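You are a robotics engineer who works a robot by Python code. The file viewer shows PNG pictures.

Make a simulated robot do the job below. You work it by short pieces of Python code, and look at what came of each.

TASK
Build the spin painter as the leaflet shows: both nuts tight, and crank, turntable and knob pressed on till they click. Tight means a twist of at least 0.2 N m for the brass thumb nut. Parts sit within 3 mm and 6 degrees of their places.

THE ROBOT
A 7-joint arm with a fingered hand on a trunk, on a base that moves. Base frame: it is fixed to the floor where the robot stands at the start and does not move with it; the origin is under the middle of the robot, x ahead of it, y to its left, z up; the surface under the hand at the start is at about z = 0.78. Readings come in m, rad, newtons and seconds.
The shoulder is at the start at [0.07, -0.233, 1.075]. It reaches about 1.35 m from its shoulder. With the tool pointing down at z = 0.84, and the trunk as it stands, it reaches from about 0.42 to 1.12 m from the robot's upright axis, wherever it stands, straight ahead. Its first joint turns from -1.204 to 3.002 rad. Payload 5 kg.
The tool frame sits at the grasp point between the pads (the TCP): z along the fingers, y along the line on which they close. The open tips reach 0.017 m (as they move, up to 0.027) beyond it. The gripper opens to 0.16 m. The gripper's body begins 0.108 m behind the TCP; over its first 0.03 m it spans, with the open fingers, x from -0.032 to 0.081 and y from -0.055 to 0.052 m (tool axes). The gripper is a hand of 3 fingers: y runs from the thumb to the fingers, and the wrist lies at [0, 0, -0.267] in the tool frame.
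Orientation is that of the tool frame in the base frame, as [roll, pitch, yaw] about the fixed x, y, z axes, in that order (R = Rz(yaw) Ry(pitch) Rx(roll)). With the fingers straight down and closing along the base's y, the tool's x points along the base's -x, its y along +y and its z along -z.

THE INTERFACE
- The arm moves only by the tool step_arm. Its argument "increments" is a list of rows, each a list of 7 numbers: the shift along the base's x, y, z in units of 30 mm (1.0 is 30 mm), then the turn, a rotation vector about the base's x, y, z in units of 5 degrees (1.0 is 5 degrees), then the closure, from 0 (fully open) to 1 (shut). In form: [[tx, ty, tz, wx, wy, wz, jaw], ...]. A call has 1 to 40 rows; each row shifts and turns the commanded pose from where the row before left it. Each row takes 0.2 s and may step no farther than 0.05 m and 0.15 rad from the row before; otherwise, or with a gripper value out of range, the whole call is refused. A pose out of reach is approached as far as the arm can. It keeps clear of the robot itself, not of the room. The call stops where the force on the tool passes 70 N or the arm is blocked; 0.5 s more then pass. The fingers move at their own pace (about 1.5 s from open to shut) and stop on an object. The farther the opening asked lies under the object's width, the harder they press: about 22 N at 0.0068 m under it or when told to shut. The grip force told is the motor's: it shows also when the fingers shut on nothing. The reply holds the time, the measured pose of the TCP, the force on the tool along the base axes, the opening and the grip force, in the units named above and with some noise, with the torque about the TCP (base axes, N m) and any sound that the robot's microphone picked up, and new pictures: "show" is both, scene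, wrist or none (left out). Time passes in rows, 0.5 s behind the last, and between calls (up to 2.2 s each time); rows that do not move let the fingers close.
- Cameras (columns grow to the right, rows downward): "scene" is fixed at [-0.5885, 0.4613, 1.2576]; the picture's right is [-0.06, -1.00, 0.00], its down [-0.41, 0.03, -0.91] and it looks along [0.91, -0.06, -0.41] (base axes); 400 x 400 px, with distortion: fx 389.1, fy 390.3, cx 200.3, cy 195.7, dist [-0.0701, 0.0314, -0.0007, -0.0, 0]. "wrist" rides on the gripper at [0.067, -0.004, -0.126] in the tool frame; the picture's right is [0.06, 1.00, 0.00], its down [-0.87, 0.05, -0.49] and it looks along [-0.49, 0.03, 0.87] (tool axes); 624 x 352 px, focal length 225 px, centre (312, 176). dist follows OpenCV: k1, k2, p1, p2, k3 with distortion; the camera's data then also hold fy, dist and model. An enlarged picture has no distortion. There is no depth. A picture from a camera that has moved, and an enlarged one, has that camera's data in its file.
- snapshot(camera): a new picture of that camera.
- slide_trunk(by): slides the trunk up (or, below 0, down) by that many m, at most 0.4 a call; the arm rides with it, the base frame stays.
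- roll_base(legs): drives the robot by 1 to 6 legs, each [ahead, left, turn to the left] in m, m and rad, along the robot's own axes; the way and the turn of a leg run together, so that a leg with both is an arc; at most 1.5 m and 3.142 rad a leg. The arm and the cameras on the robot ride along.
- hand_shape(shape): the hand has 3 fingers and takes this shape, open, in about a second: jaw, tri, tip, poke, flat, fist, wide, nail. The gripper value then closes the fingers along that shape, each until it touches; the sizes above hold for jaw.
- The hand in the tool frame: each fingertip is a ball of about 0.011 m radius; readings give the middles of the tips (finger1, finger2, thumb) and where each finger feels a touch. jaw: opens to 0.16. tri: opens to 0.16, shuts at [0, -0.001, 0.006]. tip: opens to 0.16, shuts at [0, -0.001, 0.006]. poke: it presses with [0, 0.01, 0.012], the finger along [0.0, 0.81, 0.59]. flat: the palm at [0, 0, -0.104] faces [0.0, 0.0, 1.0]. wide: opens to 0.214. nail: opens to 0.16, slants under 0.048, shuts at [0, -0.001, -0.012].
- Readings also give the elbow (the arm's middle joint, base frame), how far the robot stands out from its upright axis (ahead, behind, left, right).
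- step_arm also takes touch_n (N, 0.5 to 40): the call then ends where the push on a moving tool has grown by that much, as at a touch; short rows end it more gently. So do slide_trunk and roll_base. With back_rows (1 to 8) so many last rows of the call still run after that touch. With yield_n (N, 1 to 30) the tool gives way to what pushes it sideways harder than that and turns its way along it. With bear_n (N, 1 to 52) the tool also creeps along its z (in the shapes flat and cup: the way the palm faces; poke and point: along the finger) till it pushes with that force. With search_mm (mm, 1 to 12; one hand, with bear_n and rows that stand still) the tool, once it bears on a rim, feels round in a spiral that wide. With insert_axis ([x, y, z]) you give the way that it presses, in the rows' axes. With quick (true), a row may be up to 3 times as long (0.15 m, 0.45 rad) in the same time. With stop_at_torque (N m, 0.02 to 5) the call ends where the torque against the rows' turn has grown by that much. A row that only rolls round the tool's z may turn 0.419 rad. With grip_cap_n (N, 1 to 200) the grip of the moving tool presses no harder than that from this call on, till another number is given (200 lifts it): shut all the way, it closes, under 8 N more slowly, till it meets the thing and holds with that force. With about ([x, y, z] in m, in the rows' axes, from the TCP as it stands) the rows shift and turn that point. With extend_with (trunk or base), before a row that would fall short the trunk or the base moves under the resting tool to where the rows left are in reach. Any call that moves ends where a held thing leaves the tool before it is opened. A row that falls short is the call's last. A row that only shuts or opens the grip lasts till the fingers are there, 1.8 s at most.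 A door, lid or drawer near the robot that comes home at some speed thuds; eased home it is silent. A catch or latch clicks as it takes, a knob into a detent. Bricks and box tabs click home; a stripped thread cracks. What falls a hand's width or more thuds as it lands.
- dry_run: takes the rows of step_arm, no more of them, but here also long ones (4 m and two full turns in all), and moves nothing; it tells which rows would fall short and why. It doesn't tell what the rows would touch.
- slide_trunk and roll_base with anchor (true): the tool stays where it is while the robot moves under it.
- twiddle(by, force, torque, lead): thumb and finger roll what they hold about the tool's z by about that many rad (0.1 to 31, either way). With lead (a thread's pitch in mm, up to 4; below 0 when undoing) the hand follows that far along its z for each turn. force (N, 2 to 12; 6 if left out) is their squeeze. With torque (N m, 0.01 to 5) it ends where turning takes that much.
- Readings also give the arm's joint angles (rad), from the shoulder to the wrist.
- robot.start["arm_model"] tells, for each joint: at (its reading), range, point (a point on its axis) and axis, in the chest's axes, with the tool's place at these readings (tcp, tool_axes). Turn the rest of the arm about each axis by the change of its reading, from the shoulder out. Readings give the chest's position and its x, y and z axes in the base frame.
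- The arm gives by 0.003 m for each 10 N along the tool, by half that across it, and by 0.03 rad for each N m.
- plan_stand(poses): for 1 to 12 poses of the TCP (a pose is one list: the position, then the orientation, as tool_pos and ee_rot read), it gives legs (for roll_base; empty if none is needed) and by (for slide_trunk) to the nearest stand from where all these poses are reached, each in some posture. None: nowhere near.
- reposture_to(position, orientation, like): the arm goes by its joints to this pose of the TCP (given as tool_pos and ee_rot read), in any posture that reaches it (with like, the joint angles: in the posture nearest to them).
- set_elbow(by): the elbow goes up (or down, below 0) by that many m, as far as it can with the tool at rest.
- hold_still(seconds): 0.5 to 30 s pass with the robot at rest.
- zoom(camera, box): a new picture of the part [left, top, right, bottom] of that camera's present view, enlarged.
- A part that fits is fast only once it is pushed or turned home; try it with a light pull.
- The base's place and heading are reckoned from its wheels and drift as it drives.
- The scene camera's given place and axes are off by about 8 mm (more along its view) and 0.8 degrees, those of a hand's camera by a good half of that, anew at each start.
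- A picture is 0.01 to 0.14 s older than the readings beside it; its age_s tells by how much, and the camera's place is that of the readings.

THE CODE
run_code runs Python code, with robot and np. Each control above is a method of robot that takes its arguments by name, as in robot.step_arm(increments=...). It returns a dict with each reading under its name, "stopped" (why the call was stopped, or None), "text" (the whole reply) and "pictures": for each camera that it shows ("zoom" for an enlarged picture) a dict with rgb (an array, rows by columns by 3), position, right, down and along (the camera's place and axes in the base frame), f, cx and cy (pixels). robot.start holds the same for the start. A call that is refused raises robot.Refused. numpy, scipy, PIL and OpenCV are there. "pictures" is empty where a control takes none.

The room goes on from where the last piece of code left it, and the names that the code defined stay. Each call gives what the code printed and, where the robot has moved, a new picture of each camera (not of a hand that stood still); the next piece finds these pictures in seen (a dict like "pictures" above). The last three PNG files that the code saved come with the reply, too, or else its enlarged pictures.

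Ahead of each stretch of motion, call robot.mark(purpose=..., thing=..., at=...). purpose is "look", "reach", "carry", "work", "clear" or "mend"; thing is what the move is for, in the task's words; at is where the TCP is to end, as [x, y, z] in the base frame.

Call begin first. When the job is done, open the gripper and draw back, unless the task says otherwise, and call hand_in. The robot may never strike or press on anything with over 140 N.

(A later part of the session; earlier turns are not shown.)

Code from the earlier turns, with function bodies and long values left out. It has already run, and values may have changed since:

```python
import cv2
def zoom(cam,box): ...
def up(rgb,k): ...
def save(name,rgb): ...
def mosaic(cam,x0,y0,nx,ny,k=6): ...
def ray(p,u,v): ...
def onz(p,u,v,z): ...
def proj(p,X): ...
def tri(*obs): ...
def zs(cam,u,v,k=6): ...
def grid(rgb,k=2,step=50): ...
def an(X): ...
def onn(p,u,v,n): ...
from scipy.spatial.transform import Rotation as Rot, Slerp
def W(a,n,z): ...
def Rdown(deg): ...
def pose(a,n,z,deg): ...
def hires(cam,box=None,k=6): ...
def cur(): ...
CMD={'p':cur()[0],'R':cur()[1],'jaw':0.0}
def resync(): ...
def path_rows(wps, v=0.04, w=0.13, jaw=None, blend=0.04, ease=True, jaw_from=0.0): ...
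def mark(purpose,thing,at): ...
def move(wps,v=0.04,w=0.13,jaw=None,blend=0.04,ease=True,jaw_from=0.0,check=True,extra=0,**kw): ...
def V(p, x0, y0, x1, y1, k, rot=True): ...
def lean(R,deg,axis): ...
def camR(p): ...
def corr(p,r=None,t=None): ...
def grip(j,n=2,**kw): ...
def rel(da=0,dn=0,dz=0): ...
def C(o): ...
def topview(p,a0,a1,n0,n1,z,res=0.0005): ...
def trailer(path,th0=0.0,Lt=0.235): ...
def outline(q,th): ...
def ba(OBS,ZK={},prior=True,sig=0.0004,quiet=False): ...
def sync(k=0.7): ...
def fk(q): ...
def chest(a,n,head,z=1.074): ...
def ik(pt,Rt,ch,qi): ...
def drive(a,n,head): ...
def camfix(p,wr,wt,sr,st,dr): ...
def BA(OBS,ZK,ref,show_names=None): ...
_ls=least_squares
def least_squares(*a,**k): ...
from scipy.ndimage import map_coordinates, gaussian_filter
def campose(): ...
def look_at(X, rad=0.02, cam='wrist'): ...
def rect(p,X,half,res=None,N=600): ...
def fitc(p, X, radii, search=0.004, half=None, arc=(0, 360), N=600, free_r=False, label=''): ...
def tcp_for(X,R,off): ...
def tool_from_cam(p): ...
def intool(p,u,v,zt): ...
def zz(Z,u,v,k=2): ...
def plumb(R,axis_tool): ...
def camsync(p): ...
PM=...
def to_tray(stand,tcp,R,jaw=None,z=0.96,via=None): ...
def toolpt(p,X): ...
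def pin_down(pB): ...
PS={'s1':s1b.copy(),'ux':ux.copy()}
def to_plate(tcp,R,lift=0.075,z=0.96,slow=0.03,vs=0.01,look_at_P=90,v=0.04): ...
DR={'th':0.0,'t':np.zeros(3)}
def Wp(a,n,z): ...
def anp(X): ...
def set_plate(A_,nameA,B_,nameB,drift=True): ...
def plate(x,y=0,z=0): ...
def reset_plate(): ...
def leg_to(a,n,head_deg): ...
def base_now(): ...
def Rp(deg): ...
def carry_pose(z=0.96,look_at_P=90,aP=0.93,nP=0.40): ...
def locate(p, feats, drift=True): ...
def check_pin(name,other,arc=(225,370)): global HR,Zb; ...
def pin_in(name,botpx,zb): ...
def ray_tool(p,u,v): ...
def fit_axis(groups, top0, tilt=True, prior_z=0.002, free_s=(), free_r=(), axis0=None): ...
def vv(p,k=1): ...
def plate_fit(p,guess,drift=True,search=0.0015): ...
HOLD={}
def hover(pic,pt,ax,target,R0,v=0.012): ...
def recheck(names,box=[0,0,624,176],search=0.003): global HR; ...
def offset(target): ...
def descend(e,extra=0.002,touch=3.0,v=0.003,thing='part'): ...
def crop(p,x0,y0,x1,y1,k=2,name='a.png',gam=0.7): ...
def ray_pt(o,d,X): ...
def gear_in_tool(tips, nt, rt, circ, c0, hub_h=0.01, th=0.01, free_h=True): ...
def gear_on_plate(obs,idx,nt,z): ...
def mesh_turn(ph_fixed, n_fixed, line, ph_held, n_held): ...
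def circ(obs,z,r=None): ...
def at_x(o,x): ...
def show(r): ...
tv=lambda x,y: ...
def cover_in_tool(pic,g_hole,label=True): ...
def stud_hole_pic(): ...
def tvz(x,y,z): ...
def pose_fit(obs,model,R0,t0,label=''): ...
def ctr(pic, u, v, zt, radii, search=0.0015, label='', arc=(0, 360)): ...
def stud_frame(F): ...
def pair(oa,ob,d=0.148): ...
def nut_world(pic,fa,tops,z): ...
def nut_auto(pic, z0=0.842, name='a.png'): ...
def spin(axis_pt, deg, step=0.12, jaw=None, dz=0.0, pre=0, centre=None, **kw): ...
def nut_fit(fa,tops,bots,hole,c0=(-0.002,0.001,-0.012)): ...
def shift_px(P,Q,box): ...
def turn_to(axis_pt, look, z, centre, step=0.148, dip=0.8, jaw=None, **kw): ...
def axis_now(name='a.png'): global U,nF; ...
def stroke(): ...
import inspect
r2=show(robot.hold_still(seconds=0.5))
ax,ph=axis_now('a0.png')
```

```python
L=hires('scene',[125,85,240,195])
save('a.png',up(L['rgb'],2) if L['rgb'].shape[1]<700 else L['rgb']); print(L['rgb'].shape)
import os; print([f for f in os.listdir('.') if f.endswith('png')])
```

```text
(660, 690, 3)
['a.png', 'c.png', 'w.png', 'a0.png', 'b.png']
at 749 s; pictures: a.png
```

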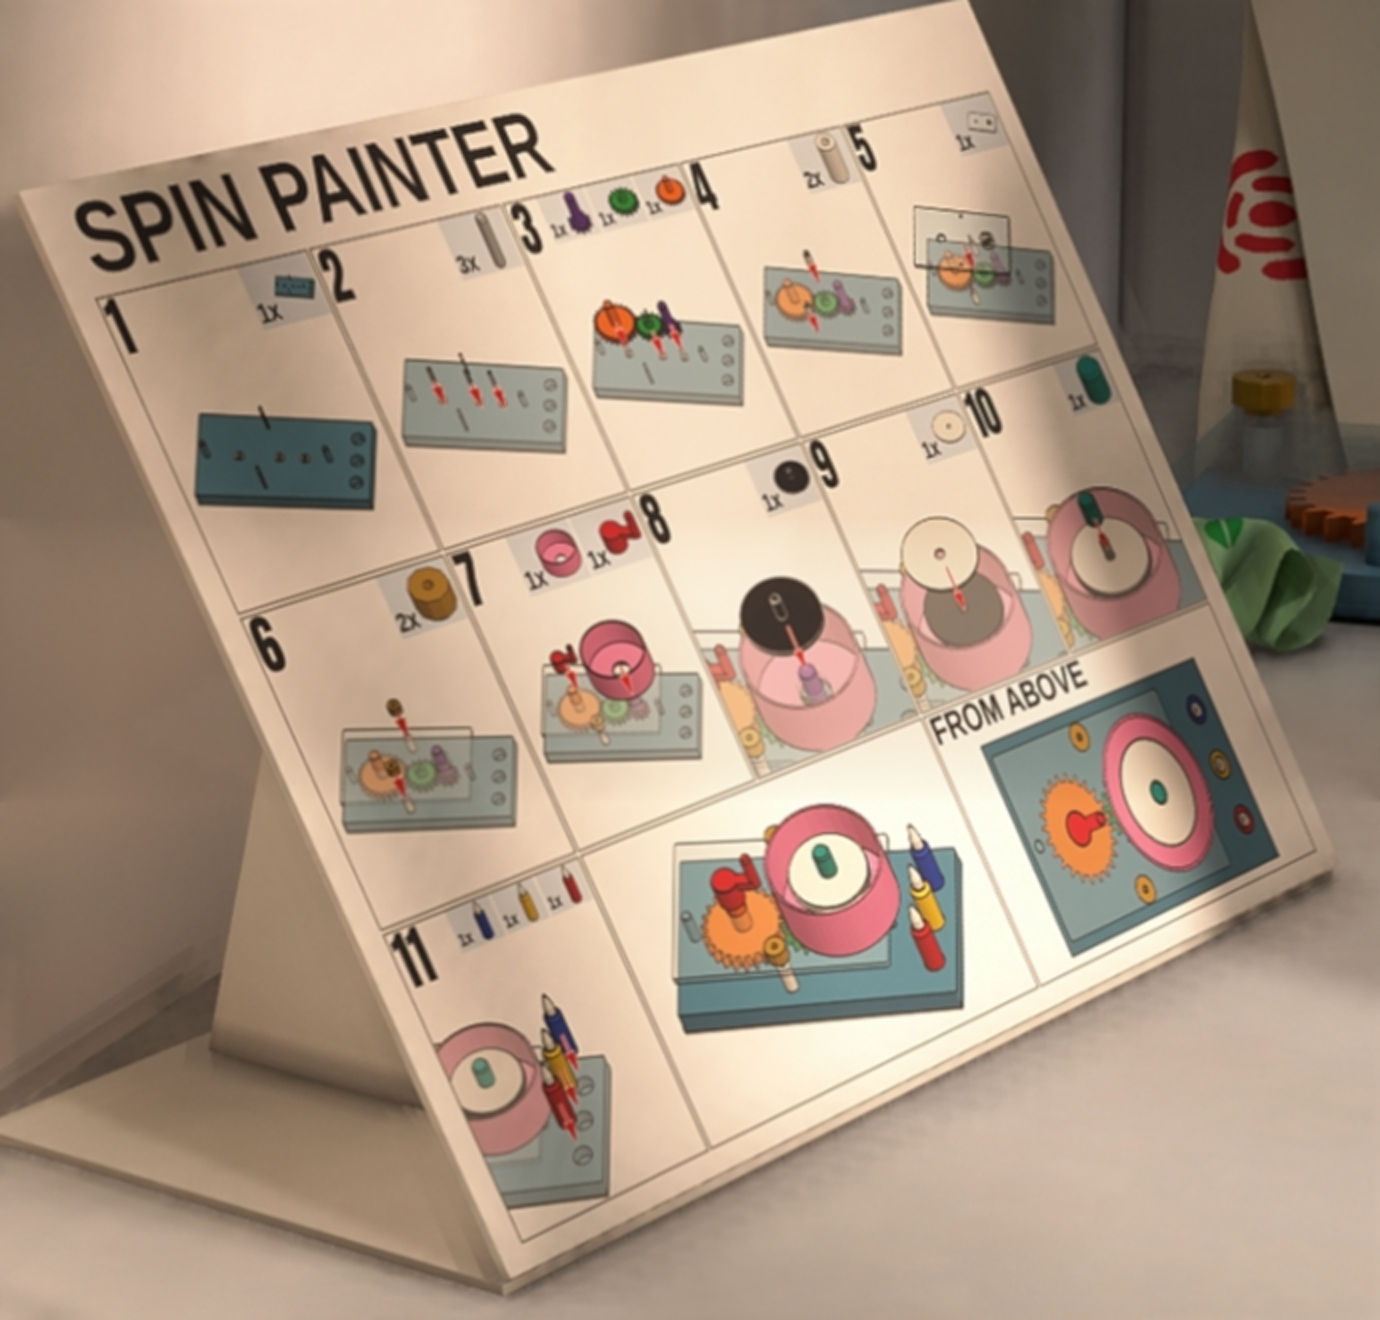

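```python
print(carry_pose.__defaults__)
cp,cR=carry_pose(0.96,90)
mark('clear','front brass thumb nut',cp)
r=move([(rel(0,0,0.07),None),(cp,cR)],blend=0.06,jaw=0.0,jaw_from=0.3)
BW=np.array([-0.099,0.438])
mark('reach','pink bowl',Wp(*BW,0.828))
drive(0.25,-0.18,110)
tg=Wp(BW[0],BW[1],0.90)
r=move([(rel(-0.2,0,-0.005),Rp(110)),(tg,Rp(100))],blend=0.08,extra=1)
U=hires('wrist',[0,0,624,352]); print(U['rgb'].shape)
save('a.png',cv2.resize(U['rgb'][::-1,::-1],(1400,int(1400*U['rgb'].shape[0]/U['rgb'].shape[1])),interpolation=cv2.INTER_AREA))
```

```text
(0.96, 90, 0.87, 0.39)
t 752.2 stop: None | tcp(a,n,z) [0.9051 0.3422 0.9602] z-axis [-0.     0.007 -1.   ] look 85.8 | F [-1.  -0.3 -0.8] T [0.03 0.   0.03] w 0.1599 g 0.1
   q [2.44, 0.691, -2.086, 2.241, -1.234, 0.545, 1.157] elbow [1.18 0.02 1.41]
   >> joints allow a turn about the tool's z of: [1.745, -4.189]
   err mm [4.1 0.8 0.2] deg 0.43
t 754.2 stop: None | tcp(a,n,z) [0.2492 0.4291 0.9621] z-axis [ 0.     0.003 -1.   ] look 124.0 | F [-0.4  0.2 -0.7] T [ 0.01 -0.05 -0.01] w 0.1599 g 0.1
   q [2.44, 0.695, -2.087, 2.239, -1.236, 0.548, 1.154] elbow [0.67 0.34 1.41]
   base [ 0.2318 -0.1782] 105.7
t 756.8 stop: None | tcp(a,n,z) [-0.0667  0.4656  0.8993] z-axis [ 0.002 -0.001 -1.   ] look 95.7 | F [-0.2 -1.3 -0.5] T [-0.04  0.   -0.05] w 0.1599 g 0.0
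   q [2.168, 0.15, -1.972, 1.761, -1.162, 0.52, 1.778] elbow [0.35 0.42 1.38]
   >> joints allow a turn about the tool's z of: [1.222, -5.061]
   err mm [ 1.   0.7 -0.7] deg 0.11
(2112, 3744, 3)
at 757 s; pictures: scene, wrist, a.png
```

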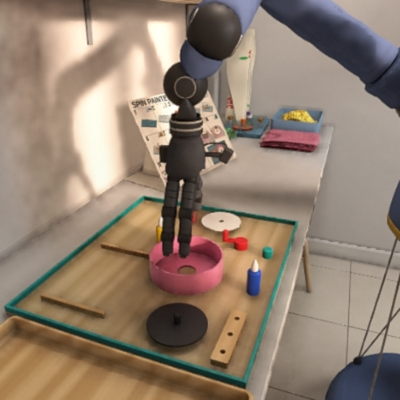

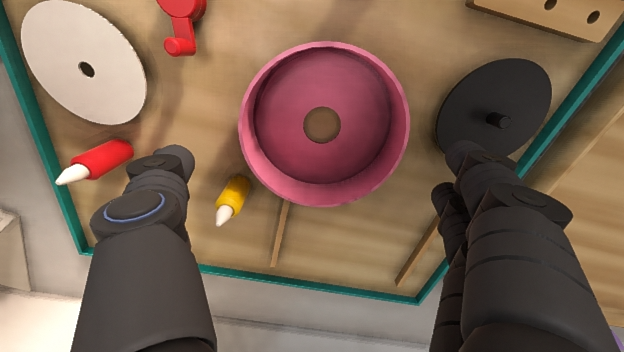

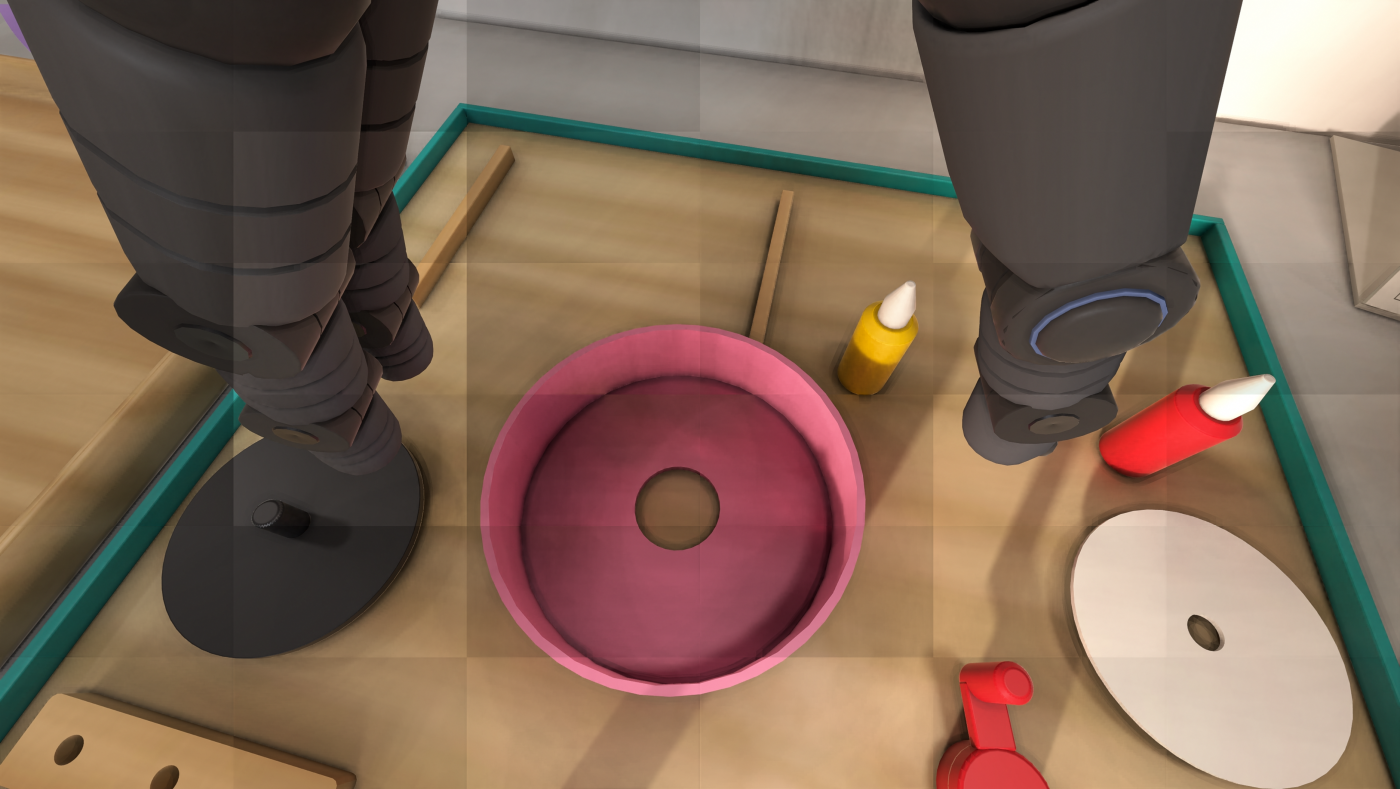

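```python
X=Wp(BW[0],BW[1],0.833)
B1,o1=fitc(U,X,[0.0745,0.0706],0.012,N=900,free_r=True,label='rim')
B2,o2=fitc(U,np.r_[B1[:2],0.792],[0.0195],0.004,N=500,free_r=True,label='hole')
save('a.png',np.hstack([o1,cv2.resize(o2,(900,900))])[::3,::3].copy() if False else np.hstack([cv2.resize(o1,(700,700)),cv2.resize(o2,(700,700))]))
print(toolpt(U,B1)*1000,toolpt(U,B2)*1000, anp(B1))
UT1=U
```

```text
fit rim [-0.0725  0.4666  0.833 ] off mm [-4.8  1.7] score 0.60 r x1.001
  fit hole [-0.0726  0.4667  0.792 ] off mm [-0.1  0.1] score 1.00 r x1.014
[-0.674   6.4632 65.064 ] [ -0.8471   6.5799 106.0637] [-0.1039  0.4394  0.833 ]
at 757 s; pictures: a.png
```

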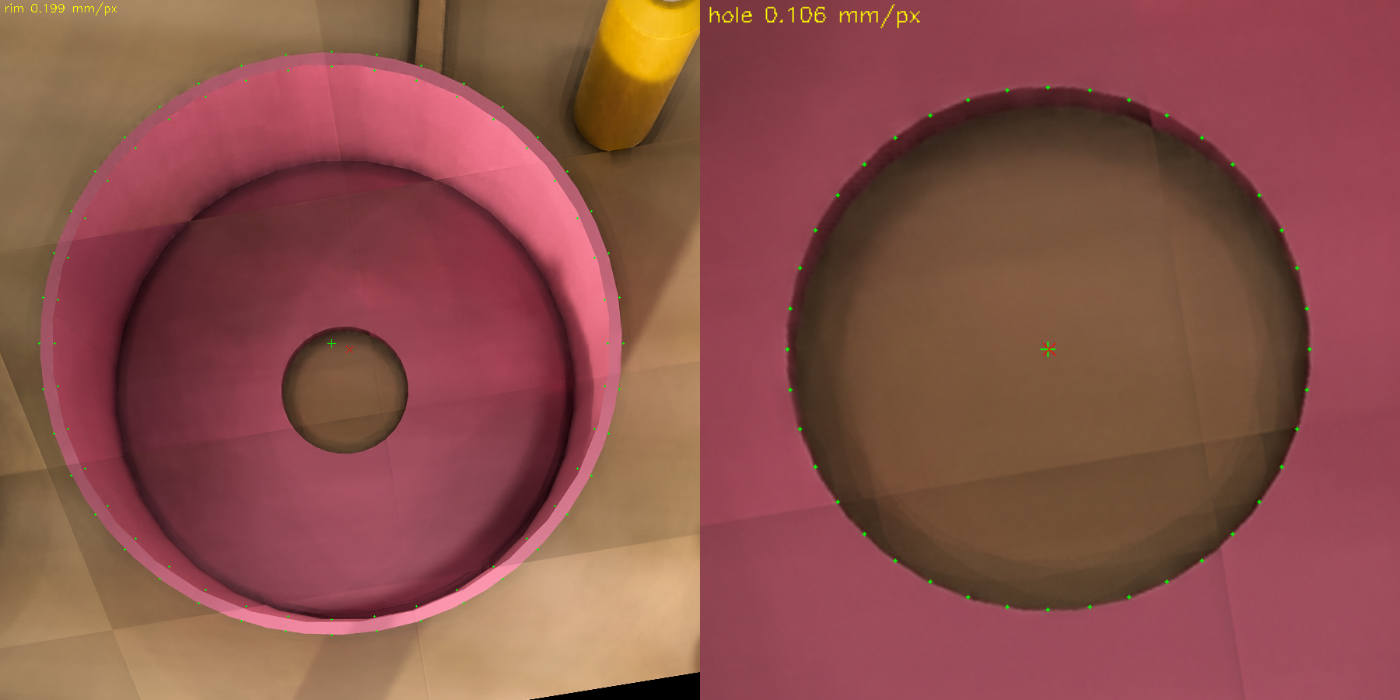

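```python
CMD['p'],CMD['R']=tool_from_cam(U)
R=Rp(100); tg=tcp_for(B1,R,[0,0.0015,0]); tg[2]=0.826
mark('reach','pink bowl',tg)
r=move([(tg+[0,0,0.035],R),(tg,R)],v=0.018,blend=0.02,extra=1)
r=grip(0.25,3,grip_cap_n=10)
print([l for l in r['text'].split('\n') if l.startswith('fingertips')])
U=hires('wrist',[104,0,520,293]);save('a.png',cv2.resize(U['rgb'][::-1,::-1],(1200,int(1200*U['rgb'].shape[0]/U['rgb'].shape[1])),interpolation=cv2.INTER_AREA))
```

```text
t 758.3 stop: None | tcp(a,n,z) [-0.0717  0.4663  0.8268] z-axis [ 0.002 -0.001 -1.   ] look 95.8 | F [ 0.3 -0.3 -0.7] T [ 0.01 -0.    0.02] w 0.1599 g 0.1
   q [2.091, 0.129, -2.016, 1.773, -1.108, 0.429, 1.808] elbow [0.34 0.44 1.34]
   >> joints allow a turn about the tool's z of: [1.222, -5.061]
   err mm [-0.8 -0.4  0.8] deg 0.14
t 759.7 stop: None | tcp(a,n,z) [-0.072   0.4664  0.8273] z-axis [ 0.002  0.    -1.   ] look 95.7 | F [ 0.2 -0.2 -0.6] T [ 0.04 -0.05  0.06] w 0.1455 g 9.7
   q [2.091, 0.129, -2.016, 1.773, -1.108, 0.429, 1.808] elbow [0.34 0.44 1.34]
   >> mean force: [0.03, 0.09, -0.13] | touch: [[0.0157, 0.0732, 0.0035], [-0.0146, 0.0733, 0.0029], [0.0007, -0.0738, -0.0026]] | joints allow a turn about the tool's z of: [1.222, -5.061]
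['fingertips: [[0.015, 0.0827, 0.0077], [-0.0154, 0.0814, 0.0073], [-0.0004, -0.0837, 0.0065]]']
at 760 s; pictures: scene, wrist, a.png
```

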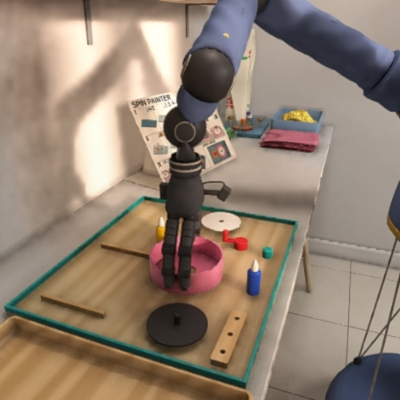

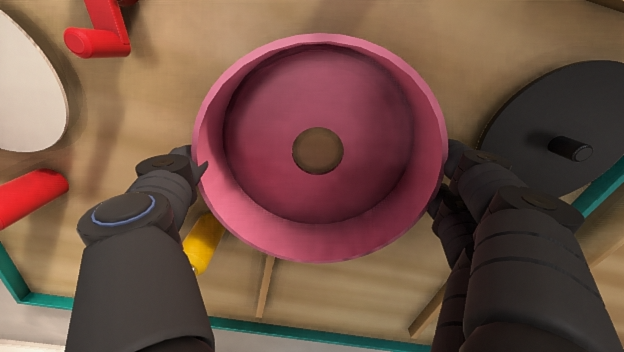

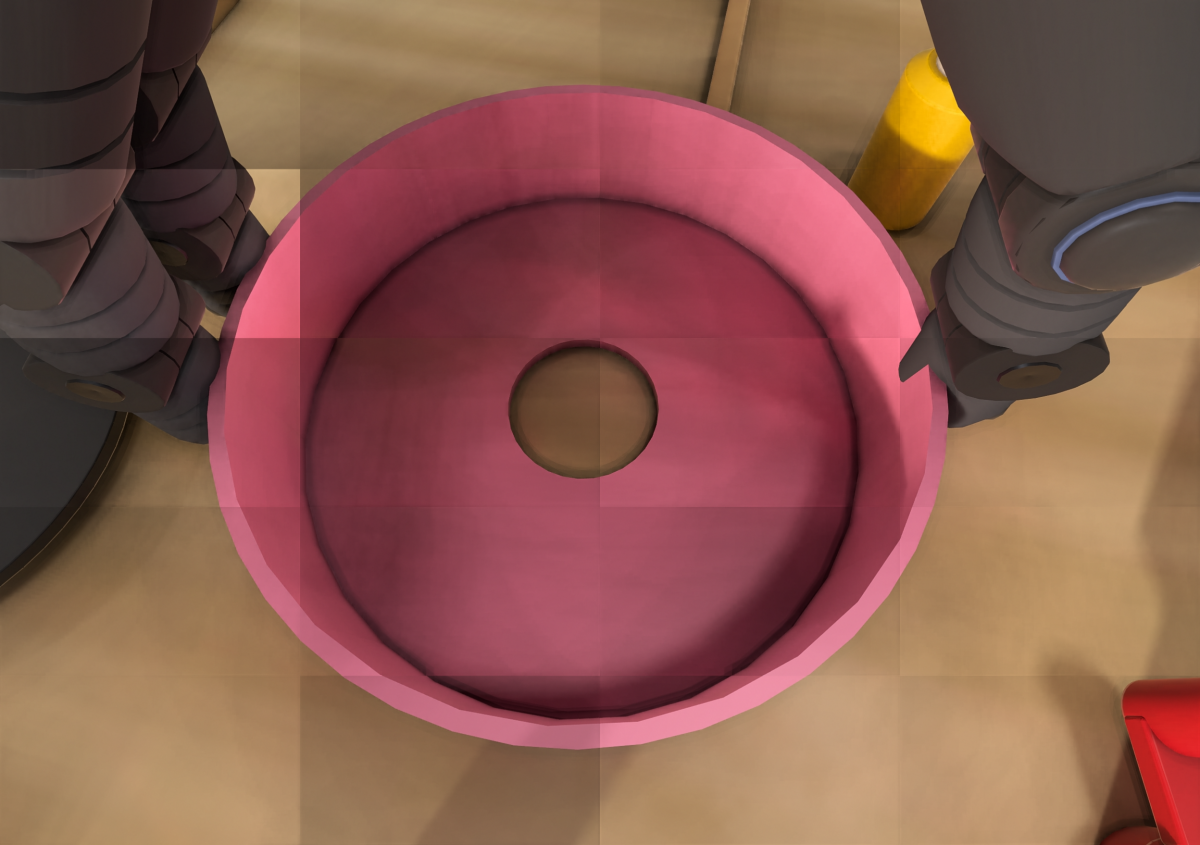

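```python
def circles_fit(pic,circles,X0,ax0=(0,0,1),win=(14,7,4,3),name='a.png',tilt_sd=None,z_sd=None,draw=True,scale=None,sig=1.3):
    # coaxial circles (height along the axis, radius); solves centre and axis from picture edges
    q=corr(pic); g=gaussian_filter(np.log(pic['rgb'].astype(np.float32)+15),(sig,sig,0)); H,Wd=g.shape[:2]
    ax0=np.array(ax0,float); ax0/=np.linalg.norm(ax0); e1=np.cross(ax0,[0,1,0.]); e1/=np.linalg.norm(e1); e2=np.cross(ax0,e1)
    def pts(x,dr=0):
        Rr=Rot.from_rotvec(x[3]*e1+x[4]*e2); out=[]
        for c in circles:
            n=int(np.clip(c[1]*2*np.pi/0.001,40,200)); t=np.linspace(0,2*np.pi,n,endpoint=False)
            out.append(x[:3]+Rr.apply((c[1]+dr)*(np.cos(t)[:,None]*e1+np.sin(t)[:,None]*e2)+c[0]*ax0))
        return np.vstack(out)
    x=np.r_[X0,0,0].astype(float)
    for w in win:
        uv=proj(q,pts(x)); d=proj(q,pts(x,0.0003))-uv; d/=np.linalg.norm(d,axis=1)[:,None]
        s=np.arange(-w-1,w+1.01,0.25); P=uv[:,None,:]+s[None,:,None]*d[:,None,:]
        v=np.stack([map_coordinates(g[...,c],[P[...,1],P[...,0]],order=1,mode='nearest') for c in range(3)],-1)
        e=np.linalg.norm(v[:,8:]-v[:,:-8],axis=2); k=e.argmax(1); st=e.max(1); off=s[4:-4][k]
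        ok=(k>0)&(k<e.shape[1]-1)&(st>0.035)&(uv[:,0]>w)&(uv[:,1]>w)&(uv[:,0]<Wd-w)&(uv[:,1]<H-w); T=uv+off[:,None]*d
        def res(y):
            r=((proj(q,pts(y))-T)*d).sum(1)[ok]/max(0.7,w/5)
            ex=[]
            if tilt_sd: ex+=[y[3]/tilt_sd,y[4]/tilt_sd]*30
            if z_sd: ex+=[(y[2]-X0[2])/z_sd]*30
            return np.r_[r,ex]
        x=_ls(res,x,x_scale=[.001]*3+[.02]*2,loss='cauchy').x
    r=((proj(q,pts(x))-T)*d).sum(1); inl=ok&(np.abs(r)<1.5); axis=Rot.from_rotvec(x[3]*e1+x[4]*e2).apply(ax0)
    if draw:
        o=pic['rgb'].copy(); uv=proj(q,pts(x))
        for (u,v),i in zip(uv,inl): cv2.circle(o,(int(round(u)),int(round(v))),2,(0,255,0) if i else (255,0,0),-1)
        lo=np.maximum(uv.min(0)-60,0).astype(int); hi=(uv.max(0)+60).astype(int); o=o[lo[1]:hi[1],lo[0]:hi[0]][::-1,::-1]
        k=min(2,1100/max(o.shape[:2])); save(name,cv2.resize(o,None,fx=k,fy=k,interpolation=cv2.INTER_AREA if k<1 else cv2.INTER_LINEAR))
    tc,Rc=tool_from_cam(pic); pt=Rc.inv().apply(x[:3]-tc); at=Rc.inv().apply(-axis)
    print('  circles',an(x[:3]),'lean deg',np.degrees(an(axis)[:2]).round(1),'| tool mm',(pt*1000).round(1),'axis',at.round(3),'inl %d/%d rms %.2f'%(inl.sum(),len(inl),np.sqrt((r[inl]**2).mean())))
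    return x[:3],axis,pt,at
BOWL=[(0.045,0.0745),(0.045,0.0706),(0.004,0.01977)]
b0=circles_fit(U,BOWL,np.r_[B1[:2],0.788],win=(20,10,5,3))
mark('carry','pink bowl',plate('s3',0,0.066))
sync(); r=move([(rel(0,0,0.03),None)],v=0.01,ease=False,check=False,extra=1)
U=hires('wrist',[156,0,468,293])
tc,Rc=tool_from_cam(U)
b1=circles_fit(U,BOWL,tc+Rc.apply(b0[2]),win=(20,10,5,3),name='b.png')
```

```text
circles [-0.073   0.4672  0.7872] lean deg [ 0.  -0.2] | tool mm [ 0.1  0.9 38.7] axis [-0.005  0.002  1.   ] inl 313/524 rms 0.52
t 760.9 stop: None | tcp(a,n,z) [-0.0726  0.4648  0.8568] z-axis [-0.    -0.001 -1.   ] look 95.7 | F [ 0.4 -0.4 -1. ] T [ 0.03 -0.01  0.  ] w 0.1454 g 9.5
   q [2.121, 0.136, -1.991, 1.768, -1.134, 0.466, 1.798] elbow [0.34 0.44 1.36]
   >> touch: [[0.0148, 0.0727, 0.0032], [-0.0148, 0.073, 0.0034], [-0.0003, -0.0737, -0.0026]] | joints allow a turn about the tool's z of: [1.222, -5.061]
   err mm [-0.9 -1.8 -0.1] deg 0.11
  circles [-0.073   0.4653  0.8191] lean deg [0.1 0.9] | tool mm [ 0.8  1.1 38.7] axis [0.013 0.002 1.   ] inl 297/524 rms 0.62
at 761 s; pictures: scene, wrist, a.png, b.png
```

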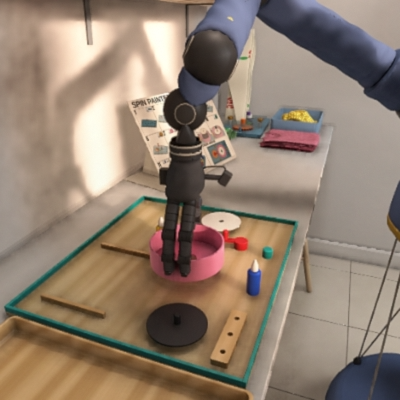

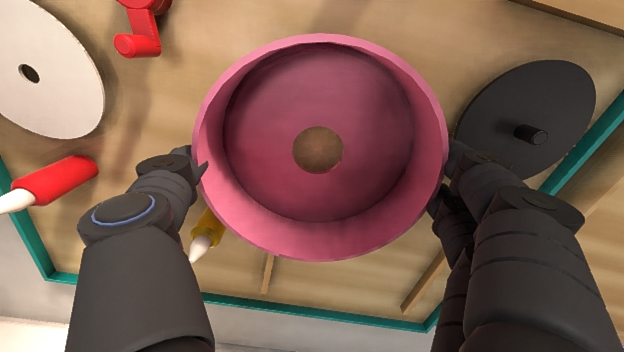

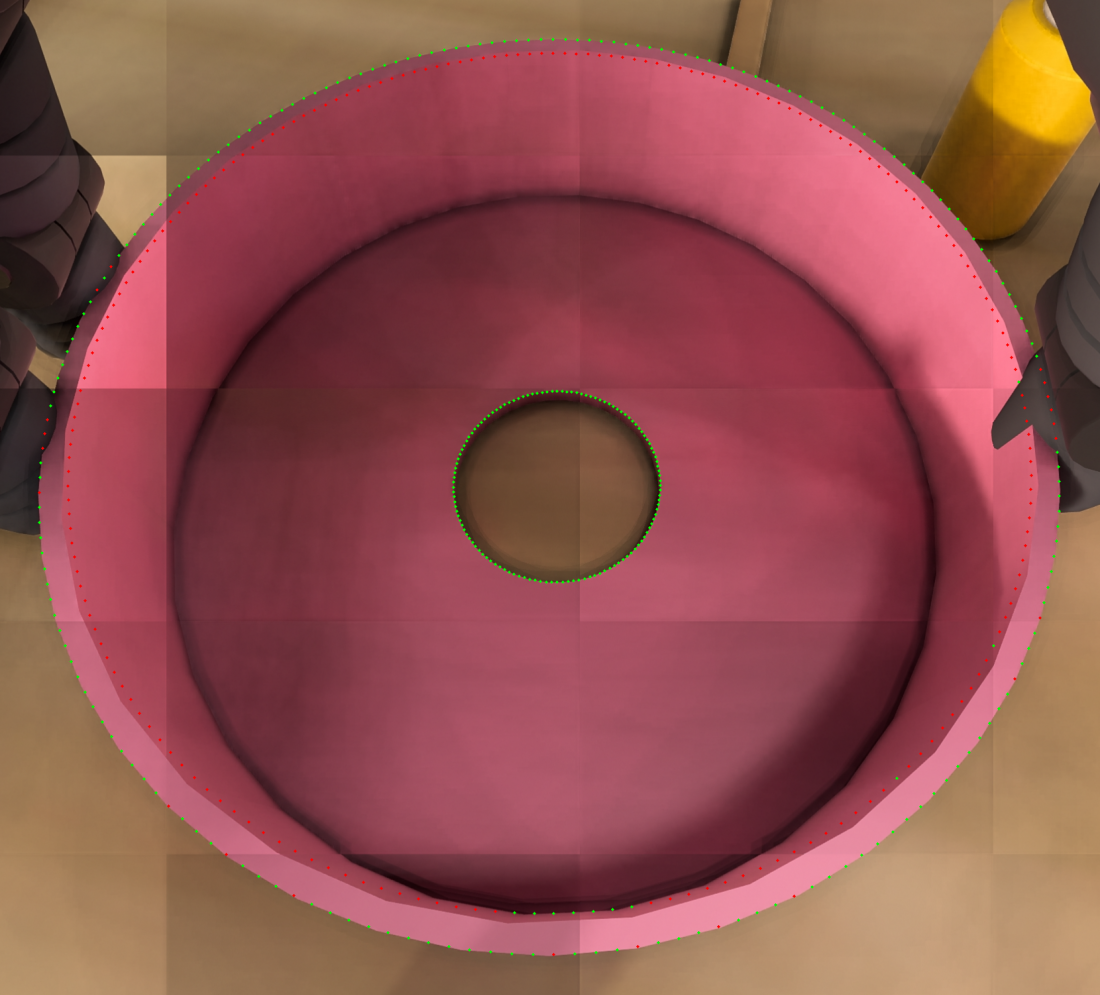

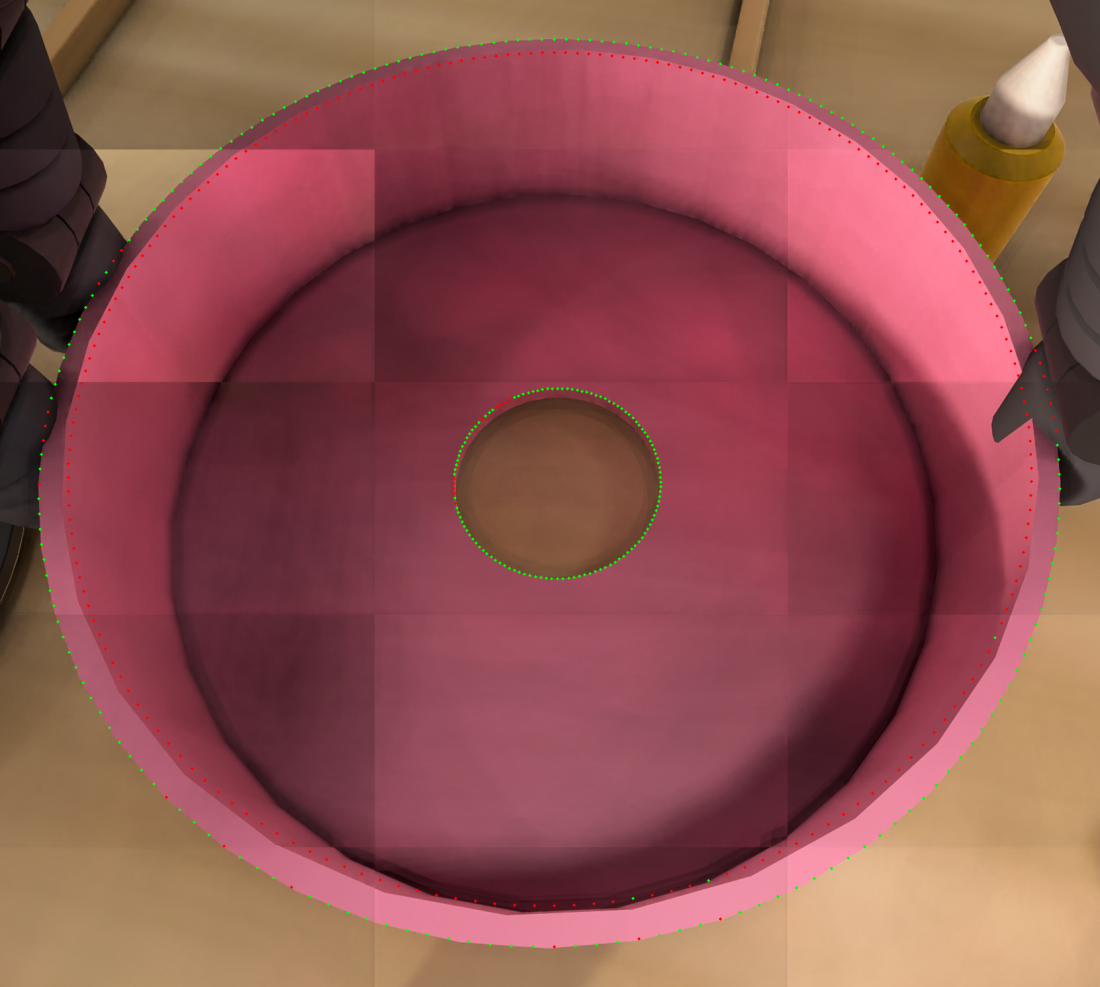

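```python
BOWL=[(0.045,0.0745),(0.045,0.0717),(0.004,0.01977)]
reset_plate(); R=Rp(112)
tg=tcp_for(plate('ptop',0,0.022),R,b1[2])
mark('carry','pink bowl',tcp_for(plate('s3',0,0.027),R,b1[2]))
r=to_plate(tg,R,lift=0.095,slow=0,v=0.035)
U=hires('wrist',[0,0,624,352])
save('a.png',cv2.resize(U['rgb'][::-1,::-1],(1400,int(1400*U['rgb'].shape[0]/U['rgb'].shape[1])),interpolation=cv2.INTER_AREA))
tc,Rc=tool_from_cam(U)
b2=circles_fit(U,BOWL,tc+Rc.apply(b1[2]),win=(20,10,5,3),name='b.png')
```

```text
t 763.8 stop: None | tcp(a,n,z) [0.2516 0.4233 0.9613] z-axis [-0.003  0.002 -1.   ] look 123.9 | F [ 0.1  0.5 -1.1] T [-0.02 -0.04  0.02] w 0.1463 g 10.2
   q [2.438, 0.695, -2.077, 2.255, -1.234, 0.546, 1.176] elbow [0.67 0.34 1.41]
   >> touch: [[0.0151, 0.073, 0.0014], [-0.0151, 0.0735, 0.004], [0.0002, -0.0745, -0.004]] | joints allow a turn about the tool's z of: [1.745, -4.189]
   err mm [ 0.4 -0.4  1.3] deg 0.28
t 766.1 stop: None | tcp(a,n,z) [0.8879 0.3508 0.96  ] z-axis [ 0.005  0.001 -1.   ] look 86.1 | F [-0.4 -0.2 -1.3] T [ 0.   -0.03 -0.01] w 0.1463 g 9.7
   q [2.438, 0.688, -2.077, 2.253, -1.234, 0.548, 1.178] elbow [1.17 0.03 1.41]
   >> touch: [[0.014, 0.0735, 0.0021], [-0.0143, 0.073, 0.0035], [-0.0011, -0.0745, -0.0024]]
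   base [ 0.5055 -0.1118] 68.7
t 770.2 stop: None | tcp(a,n,z) [1.2341 0.5739 0.9147] z-axis [-0.005 -0.004 -1.   ] look 107.6 | F [ 0.5  0.1 -1. ] T [-0.01 -0.04 -0.02] w 0.1463 g 10.1
   q [2.222, 0.564, -2.445, 1.307, -1.246, 0.641, -0.073] elbow [1.16 0.14 1.35]
   >> touch: [[0.0131, 0.0732, 0.0029], [-0.0149, 0.0736, 0.002], [0.0001, -0.0744, -0.0037]] | joints allow a turn about the tool's z of: [3.142, -2.967]
   err mm [ 0.6 -1.5  0.5] deg 0.38
  circles [1.2334 0.5746 0.8751] lean deg [ 0.2 -0.3] | tool mm [-0.3  0.5 39.1] axis [-0.005 -0.003  1.   ] inl 240/524 rms 0.67
at 770 s; pictures: scene, wrist, a.png, b.png
```

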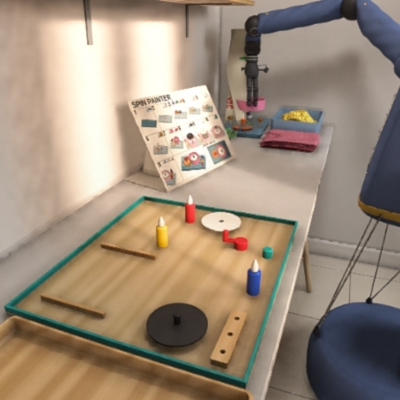

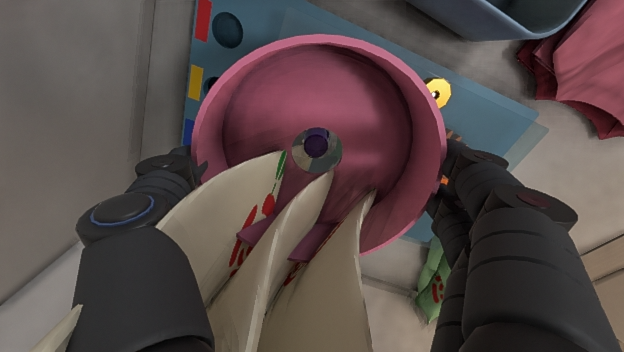

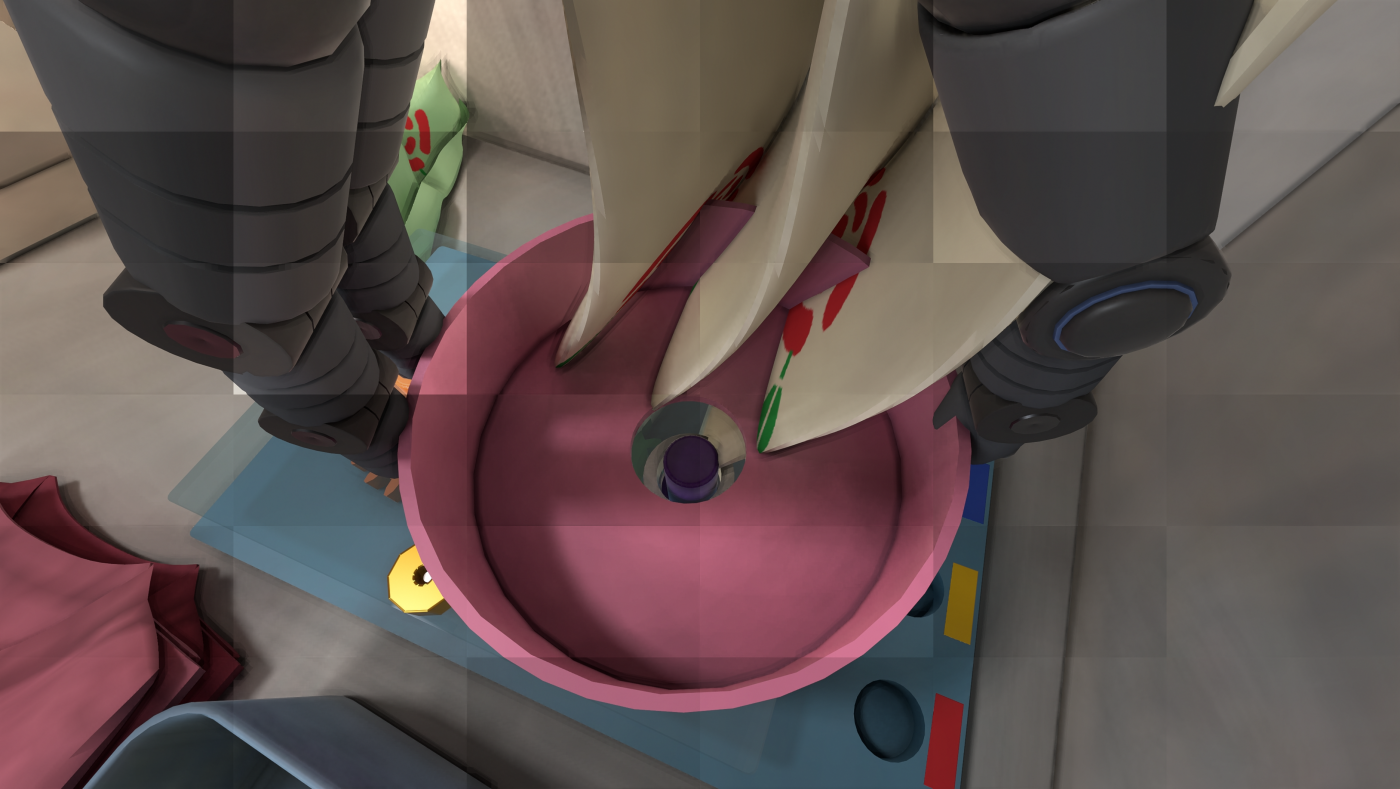

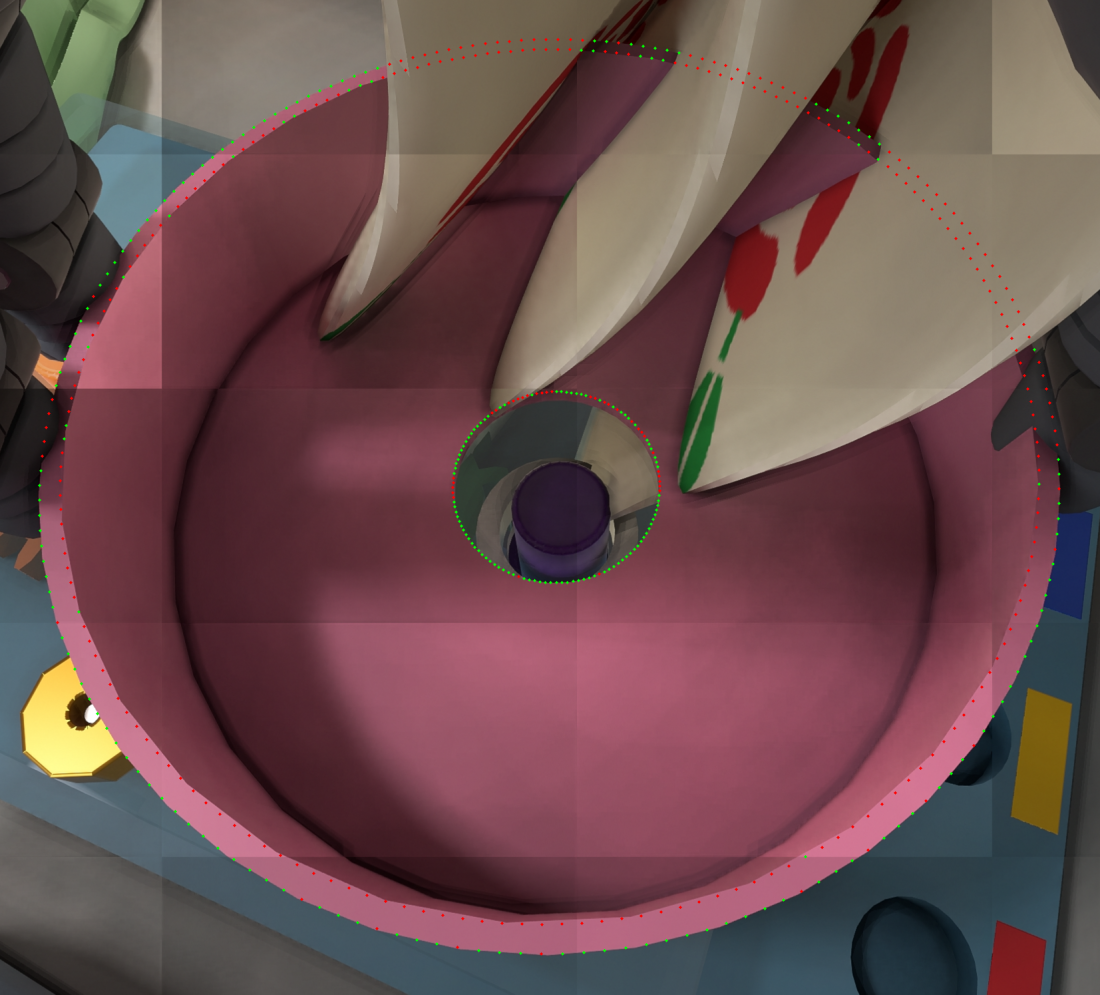

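```python
F={};O=[]
F['ptop'],o=fitc(U,plate('ptop',0,0.001),[0.0097],0.007,N=400,label='ptop');O.append(o)
F['red'],o=fitc(U,plate('red'),[0.0138],0.008,N=400,label='red');O.append(o)
PM['nutF']=(0.055,-0.074,0.0405)
F['nutF'],o=fitc(U,plate('nutF'),[0.0131],0.008,N=400,label='nutF');O.append(o)
save('a.png',np.hstack(O))
```

```text
fit ptop [1.2315 0.5802 0.8545] off mm [-1.2  5.9] score 0.57 r x1.000
  fit red [1.3368 0.5258 0.8   ] off mm [-1.1  7.2] score 0.90 r x1.000
  fit nutF [1.154  0.5065 0.841 ] off mm [-1.3  5.8] score 0.45 r x1.000
at 770 s; pictures: a.png
```

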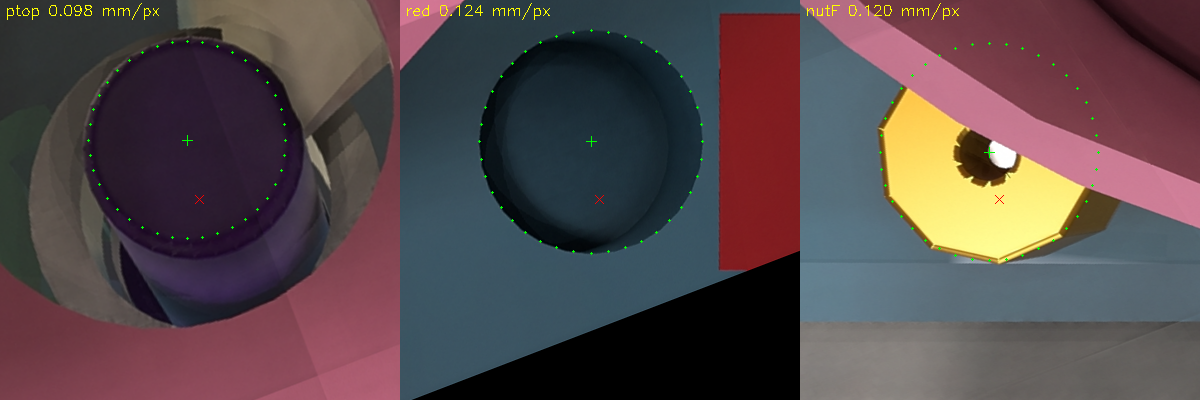

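```python
F['ptop']=F['ptop']+W(0.0005,-0.0006,0)
PM['ptop']=(0.132,0,0.054)
locate(U,F)
CMD['p'],CMD['R']=tool_from_cam(U)
R=plumb(Rp(112),b2[3]); HOLD.update(pt=b2[2],ax=b2[3],R=R)
tg=tcp_for(plate('s3',0,0.0425),R,b2[2])
r=move([(tg+[0,0,0.018],R),(tg,R)],v=0.01,blend=0.01,extra=1)
HR=hires('wrist',[156,0,468,293])
tc,Rc=tool_from_cam(HR)
b3=circles_fit(HR,BOWL,tc+Rc.apply(b2[2]),win=(10,5,3),name='b.png')
O=[]
CO,o=fitc(HR,plate('s3',0,0.038),[0.0186,0.0133],0.003,N=600,label='collar');O.append(o)
PT,o=fitc(HR,plate('ptop'),[0.0097,0.011],0.003,N=600,label='ptop');O.append(o)
save('a.png',np.hstack(O))
```

```text
plate s1 [1.0994 0.5804 0.8001] angle -0.01 res mm [0.8  0.44 0.57]
t 771.4 stop: None | tcp(a,n,z) [1.2341 0.5803 0.8815] z-axis [-0.    -0.004 -1.   ] look 108.3 | F [-0.3 -0.1 -1.7] T [-0.01 -0.    0.02] w 0.1457 g 10.4
   q [2.159, 0.581, -2.384, 1.302, -1.258, 0.578, -0.086] elbow [1.17 0.15 1.32]
   >> touch: [[0.0142, 0.0729, 0.0038], [-0.0158, 0.0724, 0.0034], [-0.0002, -0.0741, -0.0033]] | joints allow a turn about the tool's z of: [3.142, -2.967]
   err mm [ 2.  -0.2 -0.2] deg 0.25
  circles [1.2335 0.5802 0.8419] lean deg [-0.2  0.1] | tool mm [-0.2  0.5 39.1] axis [-0.003 -0.002  1.   ] inl 226/524 rms 0.69
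  fit collar [1.2319 0.5784 0.8381] off mm [ 0.5 -2. ] score 0.36 r x1.000
  fit ptop [1.2332 0.5786 0.8541] off mm [ 1.8 -1.8] score 0.47 r x1.000
at 771 s; pictures: scene, wrist, b.png, a.png
```

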